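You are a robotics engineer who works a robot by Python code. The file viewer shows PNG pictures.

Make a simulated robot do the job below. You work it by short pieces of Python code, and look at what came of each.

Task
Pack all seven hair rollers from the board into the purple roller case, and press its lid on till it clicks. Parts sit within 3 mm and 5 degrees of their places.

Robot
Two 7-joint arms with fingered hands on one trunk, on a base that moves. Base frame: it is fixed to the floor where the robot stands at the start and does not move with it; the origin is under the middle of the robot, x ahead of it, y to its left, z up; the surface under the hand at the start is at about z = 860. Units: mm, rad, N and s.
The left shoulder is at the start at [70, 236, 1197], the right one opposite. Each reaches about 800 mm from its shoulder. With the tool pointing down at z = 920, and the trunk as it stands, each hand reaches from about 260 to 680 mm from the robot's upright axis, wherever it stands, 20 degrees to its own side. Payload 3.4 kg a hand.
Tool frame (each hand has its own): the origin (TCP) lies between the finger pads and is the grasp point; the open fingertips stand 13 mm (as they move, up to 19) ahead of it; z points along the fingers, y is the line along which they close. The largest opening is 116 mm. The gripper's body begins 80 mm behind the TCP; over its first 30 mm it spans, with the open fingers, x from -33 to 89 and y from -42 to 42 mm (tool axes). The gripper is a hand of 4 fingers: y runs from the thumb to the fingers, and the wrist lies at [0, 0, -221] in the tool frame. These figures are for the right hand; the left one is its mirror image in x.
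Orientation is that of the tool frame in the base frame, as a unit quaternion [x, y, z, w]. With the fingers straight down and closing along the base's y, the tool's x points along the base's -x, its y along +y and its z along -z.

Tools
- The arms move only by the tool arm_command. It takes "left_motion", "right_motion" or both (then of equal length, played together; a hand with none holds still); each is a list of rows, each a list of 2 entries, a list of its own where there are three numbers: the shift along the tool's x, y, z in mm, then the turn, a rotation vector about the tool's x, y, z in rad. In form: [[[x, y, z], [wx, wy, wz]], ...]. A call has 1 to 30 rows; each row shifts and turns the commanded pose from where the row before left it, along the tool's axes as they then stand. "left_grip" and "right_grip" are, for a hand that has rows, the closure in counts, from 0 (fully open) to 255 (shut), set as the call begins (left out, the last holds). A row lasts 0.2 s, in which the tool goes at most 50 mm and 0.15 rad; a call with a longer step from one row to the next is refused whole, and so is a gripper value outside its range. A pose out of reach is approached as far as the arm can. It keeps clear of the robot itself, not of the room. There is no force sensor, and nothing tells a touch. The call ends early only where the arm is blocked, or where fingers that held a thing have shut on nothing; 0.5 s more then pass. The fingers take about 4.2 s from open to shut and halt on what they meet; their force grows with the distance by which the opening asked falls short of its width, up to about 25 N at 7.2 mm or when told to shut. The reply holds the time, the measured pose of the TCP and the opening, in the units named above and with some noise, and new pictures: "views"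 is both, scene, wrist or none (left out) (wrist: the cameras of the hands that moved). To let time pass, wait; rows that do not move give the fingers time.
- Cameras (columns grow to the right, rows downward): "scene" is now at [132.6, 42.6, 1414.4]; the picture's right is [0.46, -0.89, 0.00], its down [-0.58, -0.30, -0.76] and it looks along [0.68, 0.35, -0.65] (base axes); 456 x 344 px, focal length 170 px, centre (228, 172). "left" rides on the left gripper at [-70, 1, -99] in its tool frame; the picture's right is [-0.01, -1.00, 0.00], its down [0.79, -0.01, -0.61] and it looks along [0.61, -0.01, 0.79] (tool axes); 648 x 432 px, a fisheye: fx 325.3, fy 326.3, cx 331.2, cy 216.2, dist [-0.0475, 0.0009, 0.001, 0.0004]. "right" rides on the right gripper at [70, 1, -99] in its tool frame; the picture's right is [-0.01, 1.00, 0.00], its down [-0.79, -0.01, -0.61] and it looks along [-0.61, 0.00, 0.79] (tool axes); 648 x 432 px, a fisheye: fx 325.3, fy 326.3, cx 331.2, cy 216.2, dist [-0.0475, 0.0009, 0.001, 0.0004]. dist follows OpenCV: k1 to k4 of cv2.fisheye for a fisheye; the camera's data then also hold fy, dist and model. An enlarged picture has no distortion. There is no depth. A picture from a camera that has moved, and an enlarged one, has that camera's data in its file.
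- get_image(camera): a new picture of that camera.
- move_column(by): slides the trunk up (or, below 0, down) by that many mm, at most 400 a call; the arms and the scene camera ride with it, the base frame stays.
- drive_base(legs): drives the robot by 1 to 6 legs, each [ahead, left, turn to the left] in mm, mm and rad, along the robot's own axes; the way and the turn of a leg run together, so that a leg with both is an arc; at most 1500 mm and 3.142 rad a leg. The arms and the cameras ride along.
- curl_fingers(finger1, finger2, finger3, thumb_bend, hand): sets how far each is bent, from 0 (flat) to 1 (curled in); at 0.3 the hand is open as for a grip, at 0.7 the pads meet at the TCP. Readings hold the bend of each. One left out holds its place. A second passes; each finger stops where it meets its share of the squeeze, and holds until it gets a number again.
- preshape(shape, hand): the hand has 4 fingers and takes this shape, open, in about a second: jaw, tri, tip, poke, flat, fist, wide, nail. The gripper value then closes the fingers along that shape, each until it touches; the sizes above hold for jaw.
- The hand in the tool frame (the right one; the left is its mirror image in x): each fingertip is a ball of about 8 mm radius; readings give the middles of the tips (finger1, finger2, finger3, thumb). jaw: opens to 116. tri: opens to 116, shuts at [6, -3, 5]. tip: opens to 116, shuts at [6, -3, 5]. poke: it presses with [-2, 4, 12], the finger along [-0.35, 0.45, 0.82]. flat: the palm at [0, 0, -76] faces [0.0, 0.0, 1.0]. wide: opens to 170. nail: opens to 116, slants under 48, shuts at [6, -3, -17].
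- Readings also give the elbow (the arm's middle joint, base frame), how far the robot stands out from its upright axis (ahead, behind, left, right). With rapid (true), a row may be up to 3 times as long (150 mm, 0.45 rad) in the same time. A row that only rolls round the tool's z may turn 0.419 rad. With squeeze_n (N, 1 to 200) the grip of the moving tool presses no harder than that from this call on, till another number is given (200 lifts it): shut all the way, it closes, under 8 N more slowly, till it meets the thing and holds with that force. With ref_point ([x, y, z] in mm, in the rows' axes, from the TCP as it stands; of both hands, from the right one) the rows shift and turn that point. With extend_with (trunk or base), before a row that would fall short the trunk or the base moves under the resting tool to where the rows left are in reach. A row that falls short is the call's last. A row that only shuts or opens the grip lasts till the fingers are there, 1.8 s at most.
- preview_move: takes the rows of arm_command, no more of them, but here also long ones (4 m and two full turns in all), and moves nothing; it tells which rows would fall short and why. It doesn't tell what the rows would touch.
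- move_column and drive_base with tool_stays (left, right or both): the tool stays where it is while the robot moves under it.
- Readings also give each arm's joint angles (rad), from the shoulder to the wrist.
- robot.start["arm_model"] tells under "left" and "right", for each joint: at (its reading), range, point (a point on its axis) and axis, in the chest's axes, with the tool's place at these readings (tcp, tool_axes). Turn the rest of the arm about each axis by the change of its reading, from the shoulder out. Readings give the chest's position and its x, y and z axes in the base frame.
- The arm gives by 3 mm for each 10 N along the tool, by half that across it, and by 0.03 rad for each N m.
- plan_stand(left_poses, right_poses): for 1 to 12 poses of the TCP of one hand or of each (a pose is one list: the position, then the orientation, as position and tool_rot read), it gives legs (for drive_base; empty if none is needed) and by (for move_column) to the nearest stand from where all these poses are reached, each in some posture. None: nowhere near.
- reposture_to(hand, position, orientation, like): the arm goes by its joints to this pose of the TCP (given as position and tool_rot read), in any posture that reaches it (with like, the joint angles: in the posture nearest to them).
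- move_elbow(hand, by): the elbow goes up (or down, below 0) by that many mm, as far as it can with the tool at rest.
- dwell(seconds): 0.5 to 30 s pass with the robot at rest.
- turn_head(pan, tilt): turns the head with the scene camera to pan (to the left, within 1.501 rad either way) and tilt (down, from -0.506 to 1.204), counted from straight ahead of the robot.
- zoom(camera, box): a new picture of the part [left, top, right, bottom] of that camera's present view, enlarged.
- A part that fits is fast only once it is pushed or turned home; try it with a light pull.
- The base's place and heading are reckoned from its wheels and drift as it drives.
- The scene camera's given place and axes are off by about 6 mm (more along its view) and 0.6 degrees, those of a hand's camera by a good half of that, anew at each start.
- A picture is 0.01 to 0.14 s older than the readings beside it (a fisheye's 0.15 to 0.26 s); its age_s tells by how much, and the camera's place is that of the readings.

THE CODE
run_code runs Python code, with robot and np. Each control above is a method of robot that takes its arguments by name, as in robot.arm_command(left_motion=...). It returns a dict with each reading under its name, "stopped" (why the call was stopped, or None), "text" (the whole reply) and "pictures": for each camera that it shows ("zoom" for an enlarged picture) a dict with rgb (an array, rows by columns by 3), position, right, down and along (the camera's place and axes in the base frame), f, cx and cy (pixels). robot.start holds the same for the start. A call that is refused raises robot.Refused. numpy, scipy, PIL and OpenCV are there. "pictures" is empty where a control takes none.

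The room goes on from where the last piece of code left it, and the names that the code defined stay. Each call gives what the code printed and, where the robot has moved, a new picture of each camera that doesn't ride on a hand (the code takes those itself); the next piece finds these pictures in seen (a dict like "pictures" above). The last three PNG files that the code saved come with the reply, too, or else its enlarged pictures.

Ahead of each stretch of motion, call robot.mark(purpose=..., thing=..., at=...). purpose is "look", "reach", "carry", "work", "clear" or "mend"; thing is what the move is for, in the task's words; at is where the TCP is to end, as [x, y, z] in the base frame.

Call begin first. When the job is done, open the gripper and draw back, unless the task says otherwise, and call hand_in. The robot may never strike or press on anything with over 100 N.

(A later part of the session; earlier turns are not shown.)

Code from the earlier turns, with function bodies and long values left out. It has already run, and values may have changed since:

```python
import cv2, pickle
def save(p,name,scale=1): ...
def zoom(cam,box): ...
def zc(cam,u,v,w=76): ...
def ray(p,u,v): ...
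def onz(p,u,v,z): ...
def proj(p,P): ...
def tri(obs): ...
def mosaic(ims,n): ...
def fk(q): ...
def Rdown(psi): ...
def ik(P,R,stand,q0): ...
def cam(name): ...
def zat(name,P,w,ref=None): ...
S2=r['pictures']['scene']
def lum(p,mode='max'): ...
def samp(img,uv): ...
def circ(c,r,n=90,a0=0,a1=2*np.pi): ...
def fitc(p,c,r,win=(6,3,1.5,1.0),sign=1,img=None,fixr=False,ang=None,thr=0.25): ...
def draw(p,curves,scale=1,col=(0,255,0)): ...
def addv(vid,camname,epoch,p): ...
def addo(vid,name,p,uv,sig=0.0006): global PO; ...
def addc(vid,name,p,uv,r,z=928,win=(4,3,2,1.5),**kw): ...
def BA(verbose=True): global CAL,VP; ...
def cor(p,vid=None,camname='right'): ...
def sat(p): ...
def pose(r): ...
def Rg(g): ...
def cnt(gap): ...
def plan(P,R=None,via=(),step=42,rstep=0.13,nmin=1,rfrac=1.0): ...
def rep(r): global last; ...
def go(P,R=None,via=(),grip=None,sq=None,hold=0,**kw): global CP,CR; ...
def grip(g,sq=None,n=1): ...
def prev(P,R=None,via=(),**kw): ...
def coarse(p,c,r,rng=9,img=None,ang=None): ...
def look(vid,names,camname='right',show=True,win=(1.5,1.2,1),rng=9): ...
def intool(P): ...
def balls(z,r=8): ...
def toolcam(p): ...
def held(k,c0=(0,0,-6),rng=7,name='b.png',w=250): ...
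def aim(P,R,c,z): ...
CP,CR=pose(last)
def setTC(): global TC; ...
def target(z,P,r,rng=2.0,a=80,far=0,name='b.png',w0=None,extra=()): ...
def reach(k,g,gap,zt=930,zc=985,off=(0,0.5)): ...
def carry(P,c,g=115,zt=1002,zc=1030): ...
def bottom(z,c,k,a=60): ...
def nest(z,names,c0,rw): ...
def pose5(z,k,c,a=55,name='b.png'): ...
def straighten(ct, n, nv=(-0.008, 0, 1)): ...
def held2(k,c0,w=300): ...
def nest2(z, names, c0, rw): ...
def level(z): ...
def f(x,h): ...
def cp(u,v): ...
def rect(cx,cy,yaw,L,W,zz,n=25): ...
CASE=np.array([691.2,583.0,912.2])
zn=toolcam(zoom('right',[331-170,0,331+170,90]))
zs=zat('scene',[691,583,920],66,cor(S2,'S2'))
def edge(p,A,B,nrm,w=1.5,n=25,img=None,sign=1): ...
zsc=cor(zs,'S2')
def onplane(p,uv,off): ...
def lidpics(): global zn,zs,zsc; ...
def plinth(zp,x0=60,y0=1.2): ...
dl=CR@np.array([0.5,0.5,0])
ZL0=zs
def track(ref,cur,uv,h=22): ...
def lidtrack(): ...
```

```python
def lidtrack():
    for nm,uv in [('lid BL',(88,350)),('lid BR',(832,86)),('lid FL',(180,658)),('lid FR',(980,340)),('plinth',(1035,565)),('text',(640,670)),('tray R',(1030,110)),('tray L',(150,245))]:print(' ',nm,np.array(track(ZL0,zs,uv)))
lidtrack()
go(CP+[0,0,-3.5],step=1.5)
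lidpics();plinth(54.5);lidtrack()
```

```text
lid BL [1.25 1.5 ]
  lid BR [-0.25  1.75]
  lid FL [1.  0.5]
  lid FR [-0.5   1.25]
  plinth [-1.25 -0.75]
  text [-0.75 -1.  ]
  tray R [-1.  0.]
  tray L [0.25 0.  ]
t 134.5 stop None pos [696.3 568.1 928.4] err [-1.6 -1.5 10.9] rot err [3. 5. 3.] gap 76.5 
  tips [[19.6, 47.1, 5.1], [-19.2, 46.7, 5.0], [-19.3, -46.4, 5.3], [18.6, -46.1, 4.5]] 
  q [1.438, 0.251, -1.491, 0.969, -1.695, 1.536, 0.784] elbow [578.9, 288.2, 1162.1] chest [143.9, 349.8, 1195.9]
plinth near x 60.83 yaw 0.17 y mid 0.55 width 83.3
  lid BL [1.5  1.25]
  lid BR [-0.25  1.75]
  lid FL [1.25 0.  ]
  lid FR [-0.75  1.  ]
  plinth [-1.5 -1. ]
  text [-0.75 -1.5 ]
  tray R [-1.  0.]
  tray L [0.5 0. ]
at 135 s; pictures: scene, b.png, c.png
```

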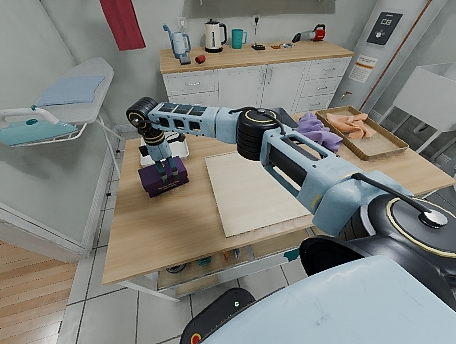

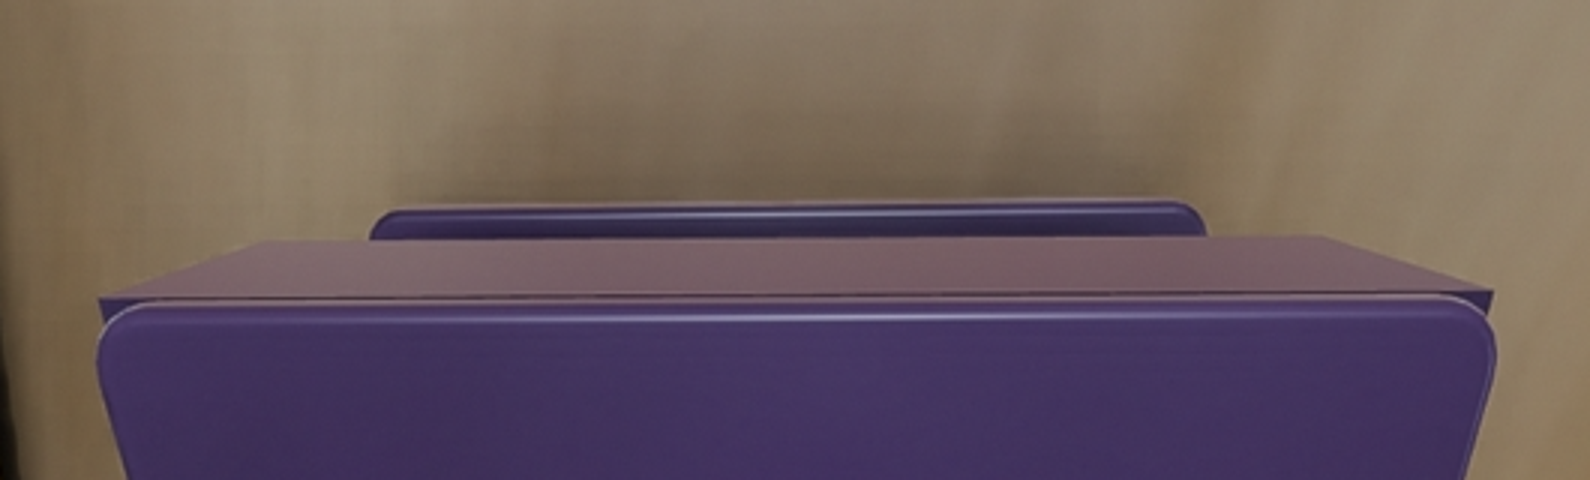

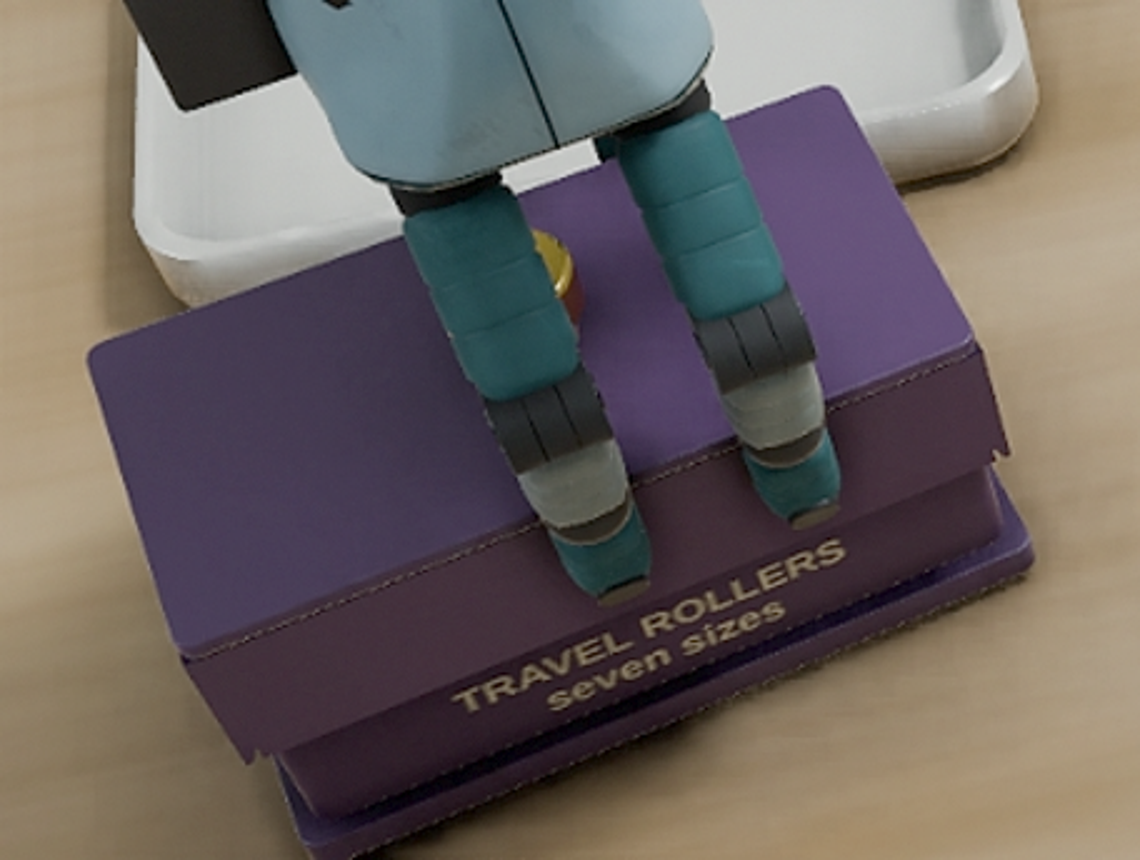

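```python
robot.mark(purpose='work',thing='lid of the roller case',at=[698,569,932])
go(np.r_[CP[:2],932.2],step=3)
lidpics();plinth(55.5);lidtrack()
```

```text
t 136.2 stop None pos [698.8 569.1 929.5] err [ 0.9 -0.5 -2.7] rot err [1. 9. 3.] gap 77.0 
  tips [[19.6, 47.1, 5.1], [-19.2, 46.7, 5.0], [-19.8, -45.8, 5.4], [18.6, -46.1, 4.5]] 
  q [1.443, 0.26, -1.489, 0.991, -1.693, 1.545, 0.796] elbow [580.2, 283.0, 1165.0] chest [148.5, 352.5, 1195.7]
plinth near x 60.69 yaw 0.11 y mid 0.5 width 83.0
  lid BL [0.  0.5]
  lid BR [-0.5  -0.25]
  lid FL [0.25 0.25]
  lid FR [ 0.   -0.25]
  plinth [-0.5 -2. ]
  text [-0.5  -1.75]
  tray R [ 0.25 -0.25]
  tray L [-0.25 -0.25]
at 136 s; pictures: scene, b.png, c.png
```

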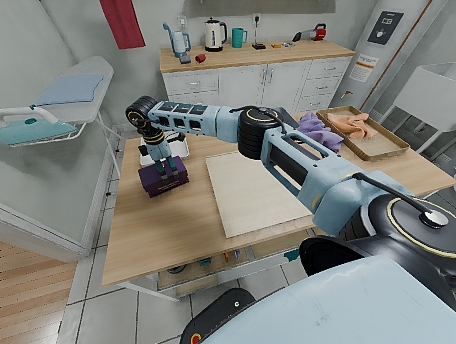

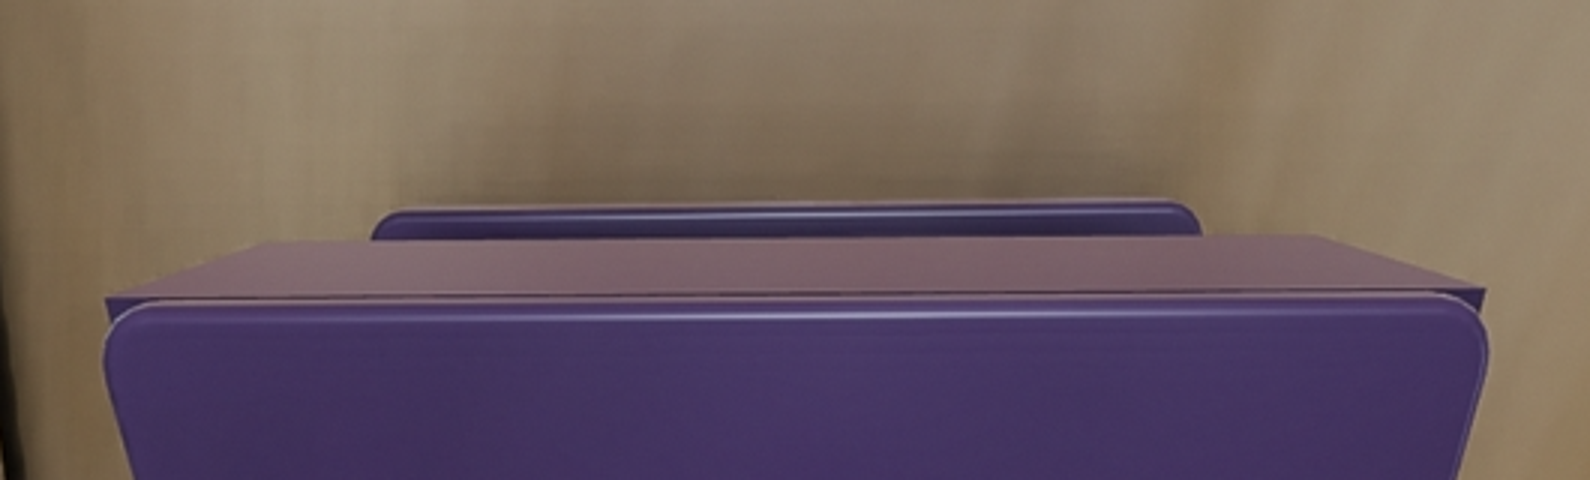

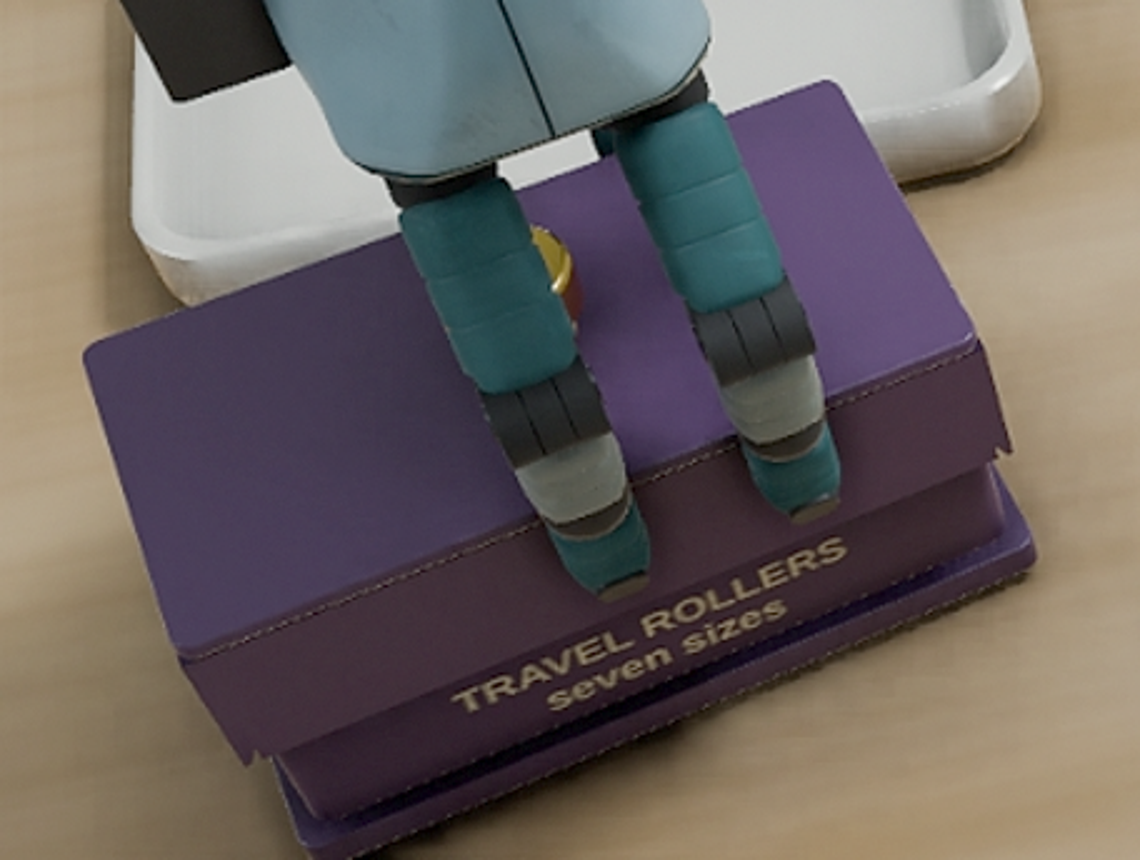

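```python
go(np.r_[CP[:2],934.7],step=1.5)
lidpics();plinth(55.5);lidtrack()
```

```text
t 137.0 stop None pos [698.5 567.8 931.5] err [ 0.6 -1.8 -3.2] rot err [-0.  7.  3.] gap 77.0 
  tips [[19.6, 47.1, 5.1], [-19.2, 46.7, 5.0], [-19.3, -46.8, 5.1], [18.6, -46.1, 4.5]] 
  q [1.449, 0.262, -1.489, 0.998, -1.693, 1.55, 0.801] elbow [582.1, 285.6, 1166.9] chest [148.5, 352.5, 1195.9]
plinth near x 61.12 yaw 0.25 y mid 0.45 width 83.5
  lid BL [-1.75 -1.25]
  lid BR [-1.5  -3.75]
  lid FL [-1.5  -1.25]
  lid FR [-1.   -3.25]
  plinth [-0.5 -5. ]
  text [-1. -4.]
  tray R [0.25 0.  ]
  tray L [-0.25  0.  ]
at 137 s; pictures: scene, b.png, c.png
```

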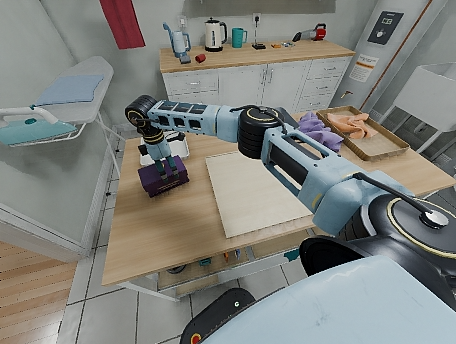

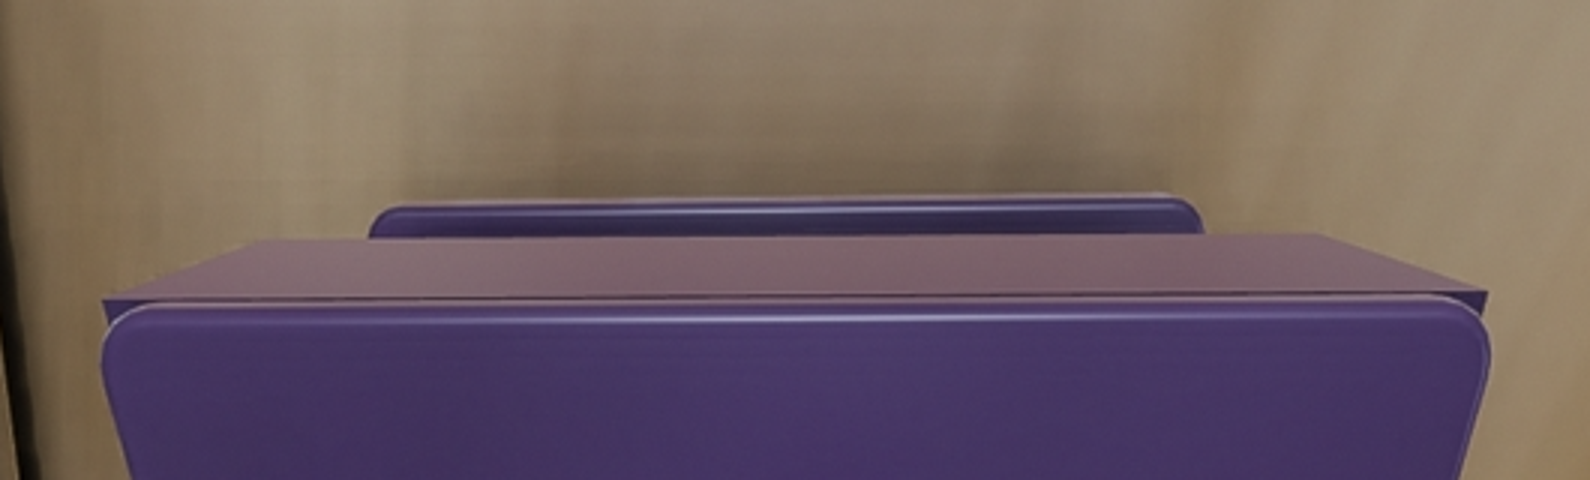

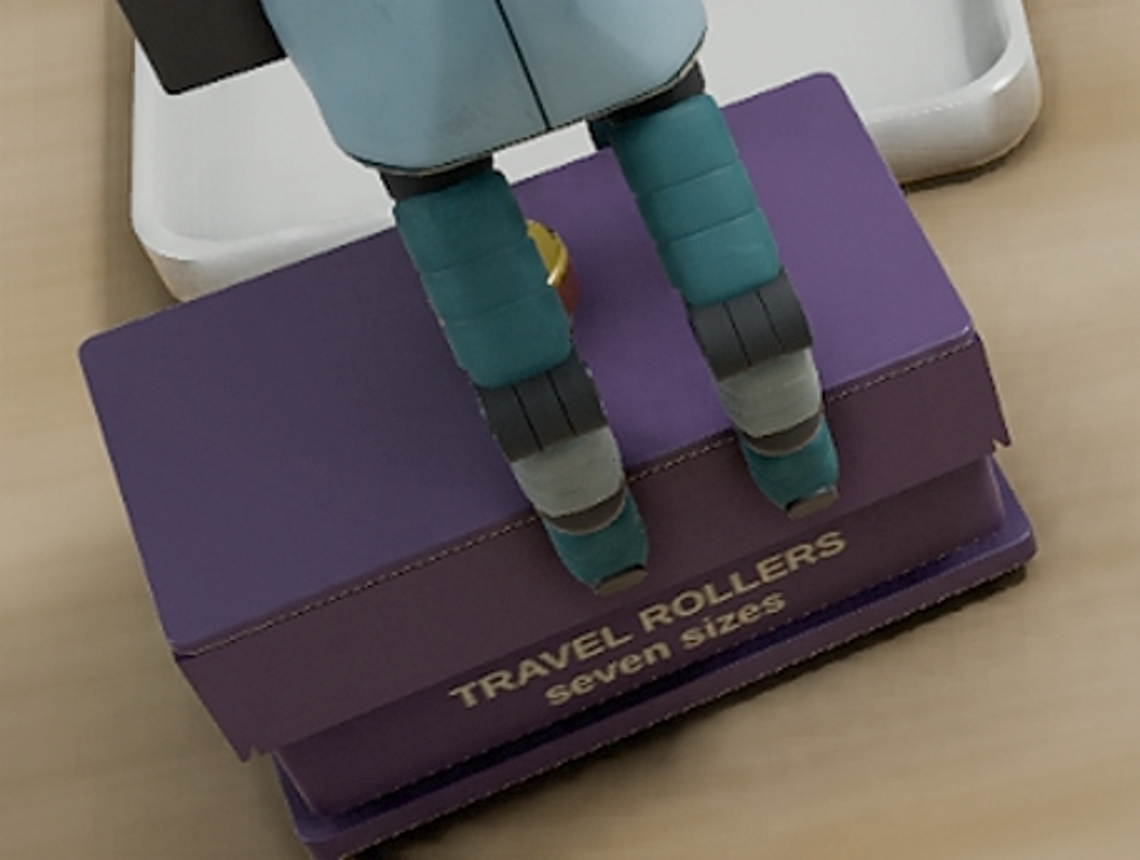

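```python
robot.mark(purpose='work',thing='lid of the roller case',at=[698,569,928])
go(np.r_[CP[:2],927.5],step=1.8)
robot.mark(purpose='clear',thing='lid of the roller case',at=[660,500,1060])
grip(0,sq=200)
go([660,500,1060],via=[CP+[0,0,50],CP+[0,0,95]],step=28)
zs=zat('scene',[691,583,915],62,cor(S2,'S2'));lidtrack()
save(zat('scene',[691,583,905],80,cor(S2,'S2')),'a.png',2)
save(cam('right'),'b.png',1.6)
save(zoom('scene',[110,90,350,270]),'c.png',2)
```

```text
t 138.3 stop None pos [698.6 570.4 927.8] err [0.7 0.8 0.3] rot err [-0.  7.  1.] gap 77.0 
  tips [[19.6, 47.1, 5.1], [-19.2, 46.7, 5.0], [-19.3, -46.8, 5.1], [18.6, -46.1, 4.5]] 
  q [1.442, 0.262, -1.491, 0.993, -1.695, 1.541, 0.798] elbow [582.2, 287.8, 1164.1] chest [148.4, 351.5, 1195.9]
t 139.5 stop None pos [698.  568.1 926.7] err [ 0.1 -1.5 -0.8] rot err [-0.  7.  3.] gap 115.8 
  tips [[19.4, 66.2, 5.1], [-18.1, 65.7, 5.1], [-18.6, -66.1, 5.5], [18.4, -66.2, 5.5]] 
  q [1.438, 0.264, -1.492, 0.995, -1.696, 1.538, 0.799] elbow [582.7, 286.4, 1163.7] chest [148.2, 351.5, 1195.8]
t 141.9 stop None pos [ 661.4  500.7 1058.2] err [ 1.4  0.7 -1.8] rot err [-0.  7.  1.] gap 115.8 
  tips [[19.4, 66.2, 5.1], [-18.1, 65.7, 5.1], [-18.6, -66.1, 5.5], [18.4, -66.2, 5.5]] 
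  q [1.632, 0.562, -1.396, 1.48, -1.531, 1.78, 0.997] elbow [601.6, 203.4, 1216.1] chest [148.3, 351.2, 1195.9]
  lid BL [-0.25  1.25]
  lid BR [3.25 7.5 ]
  lid FL [-0.25  1.  ]
  lid FR [-0.5   1.25]
  plinth [-1.25 -0.75]
  text [-1.25 -0.75]
  tray R [-15.   13.5]
  tray L [-0.5   0.25]
at 142 s; pictures: scene, a.png, b.png, c.png
```

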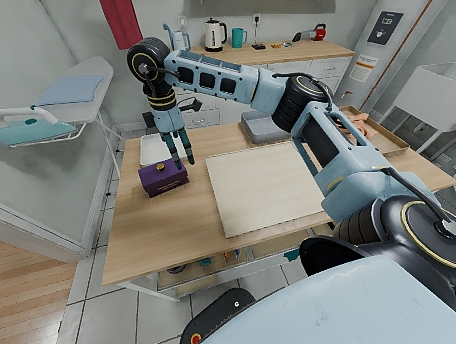

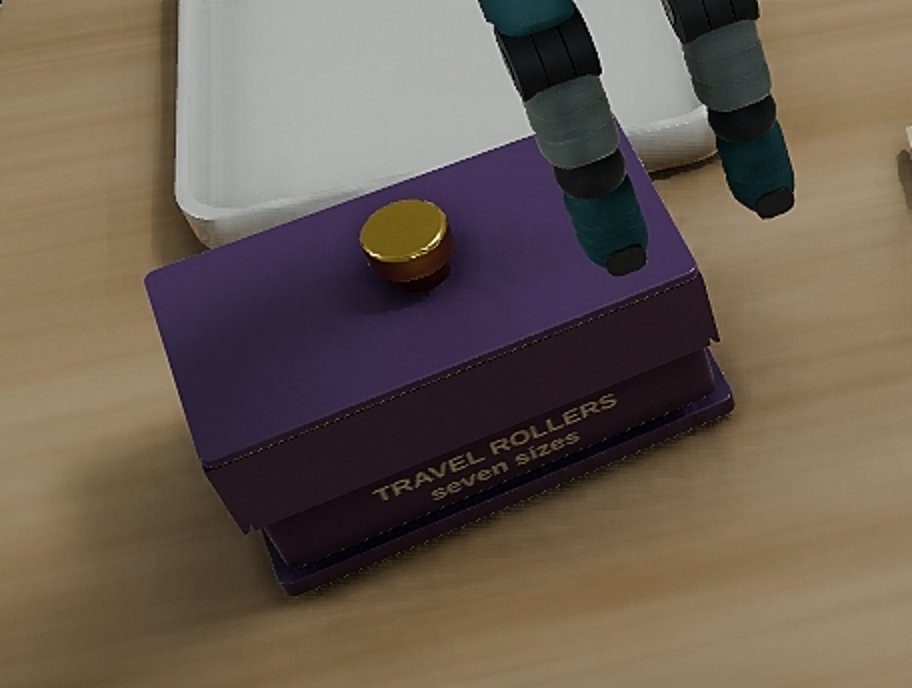

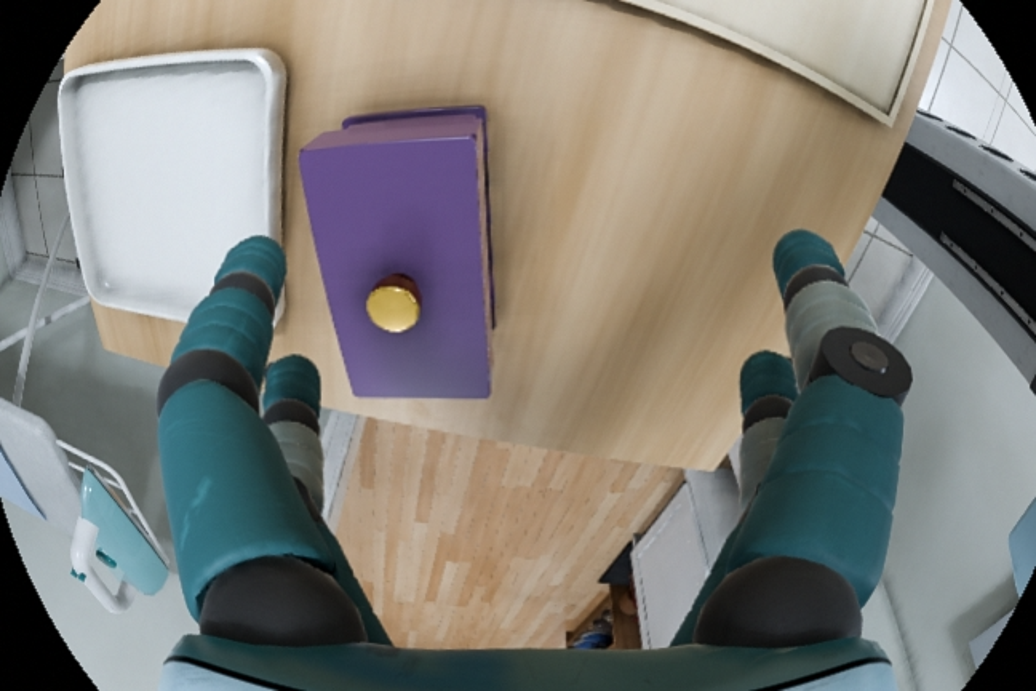

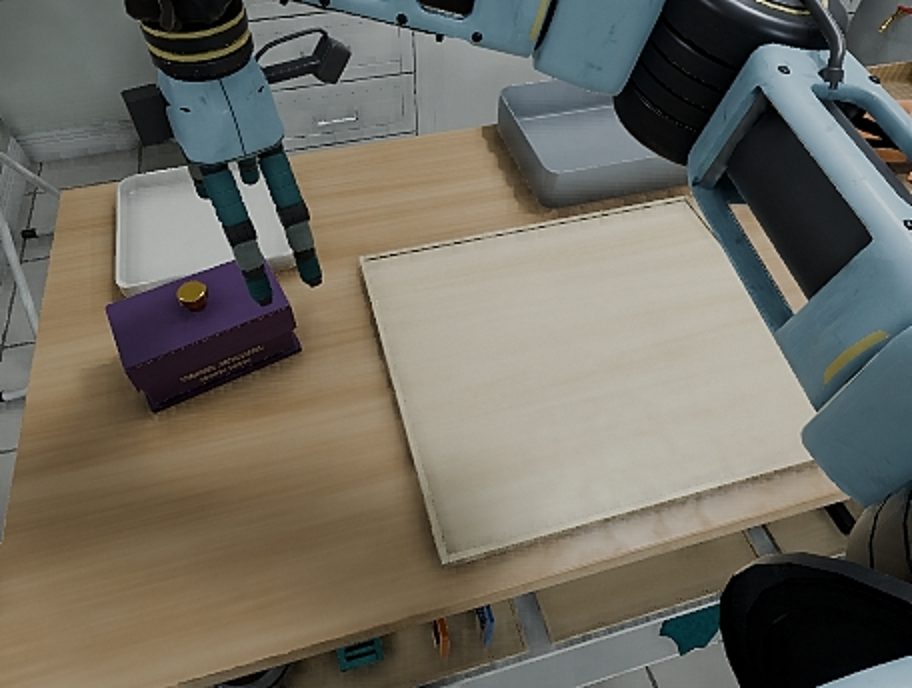

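Request:
hand_in()

```text
Handed in.
```

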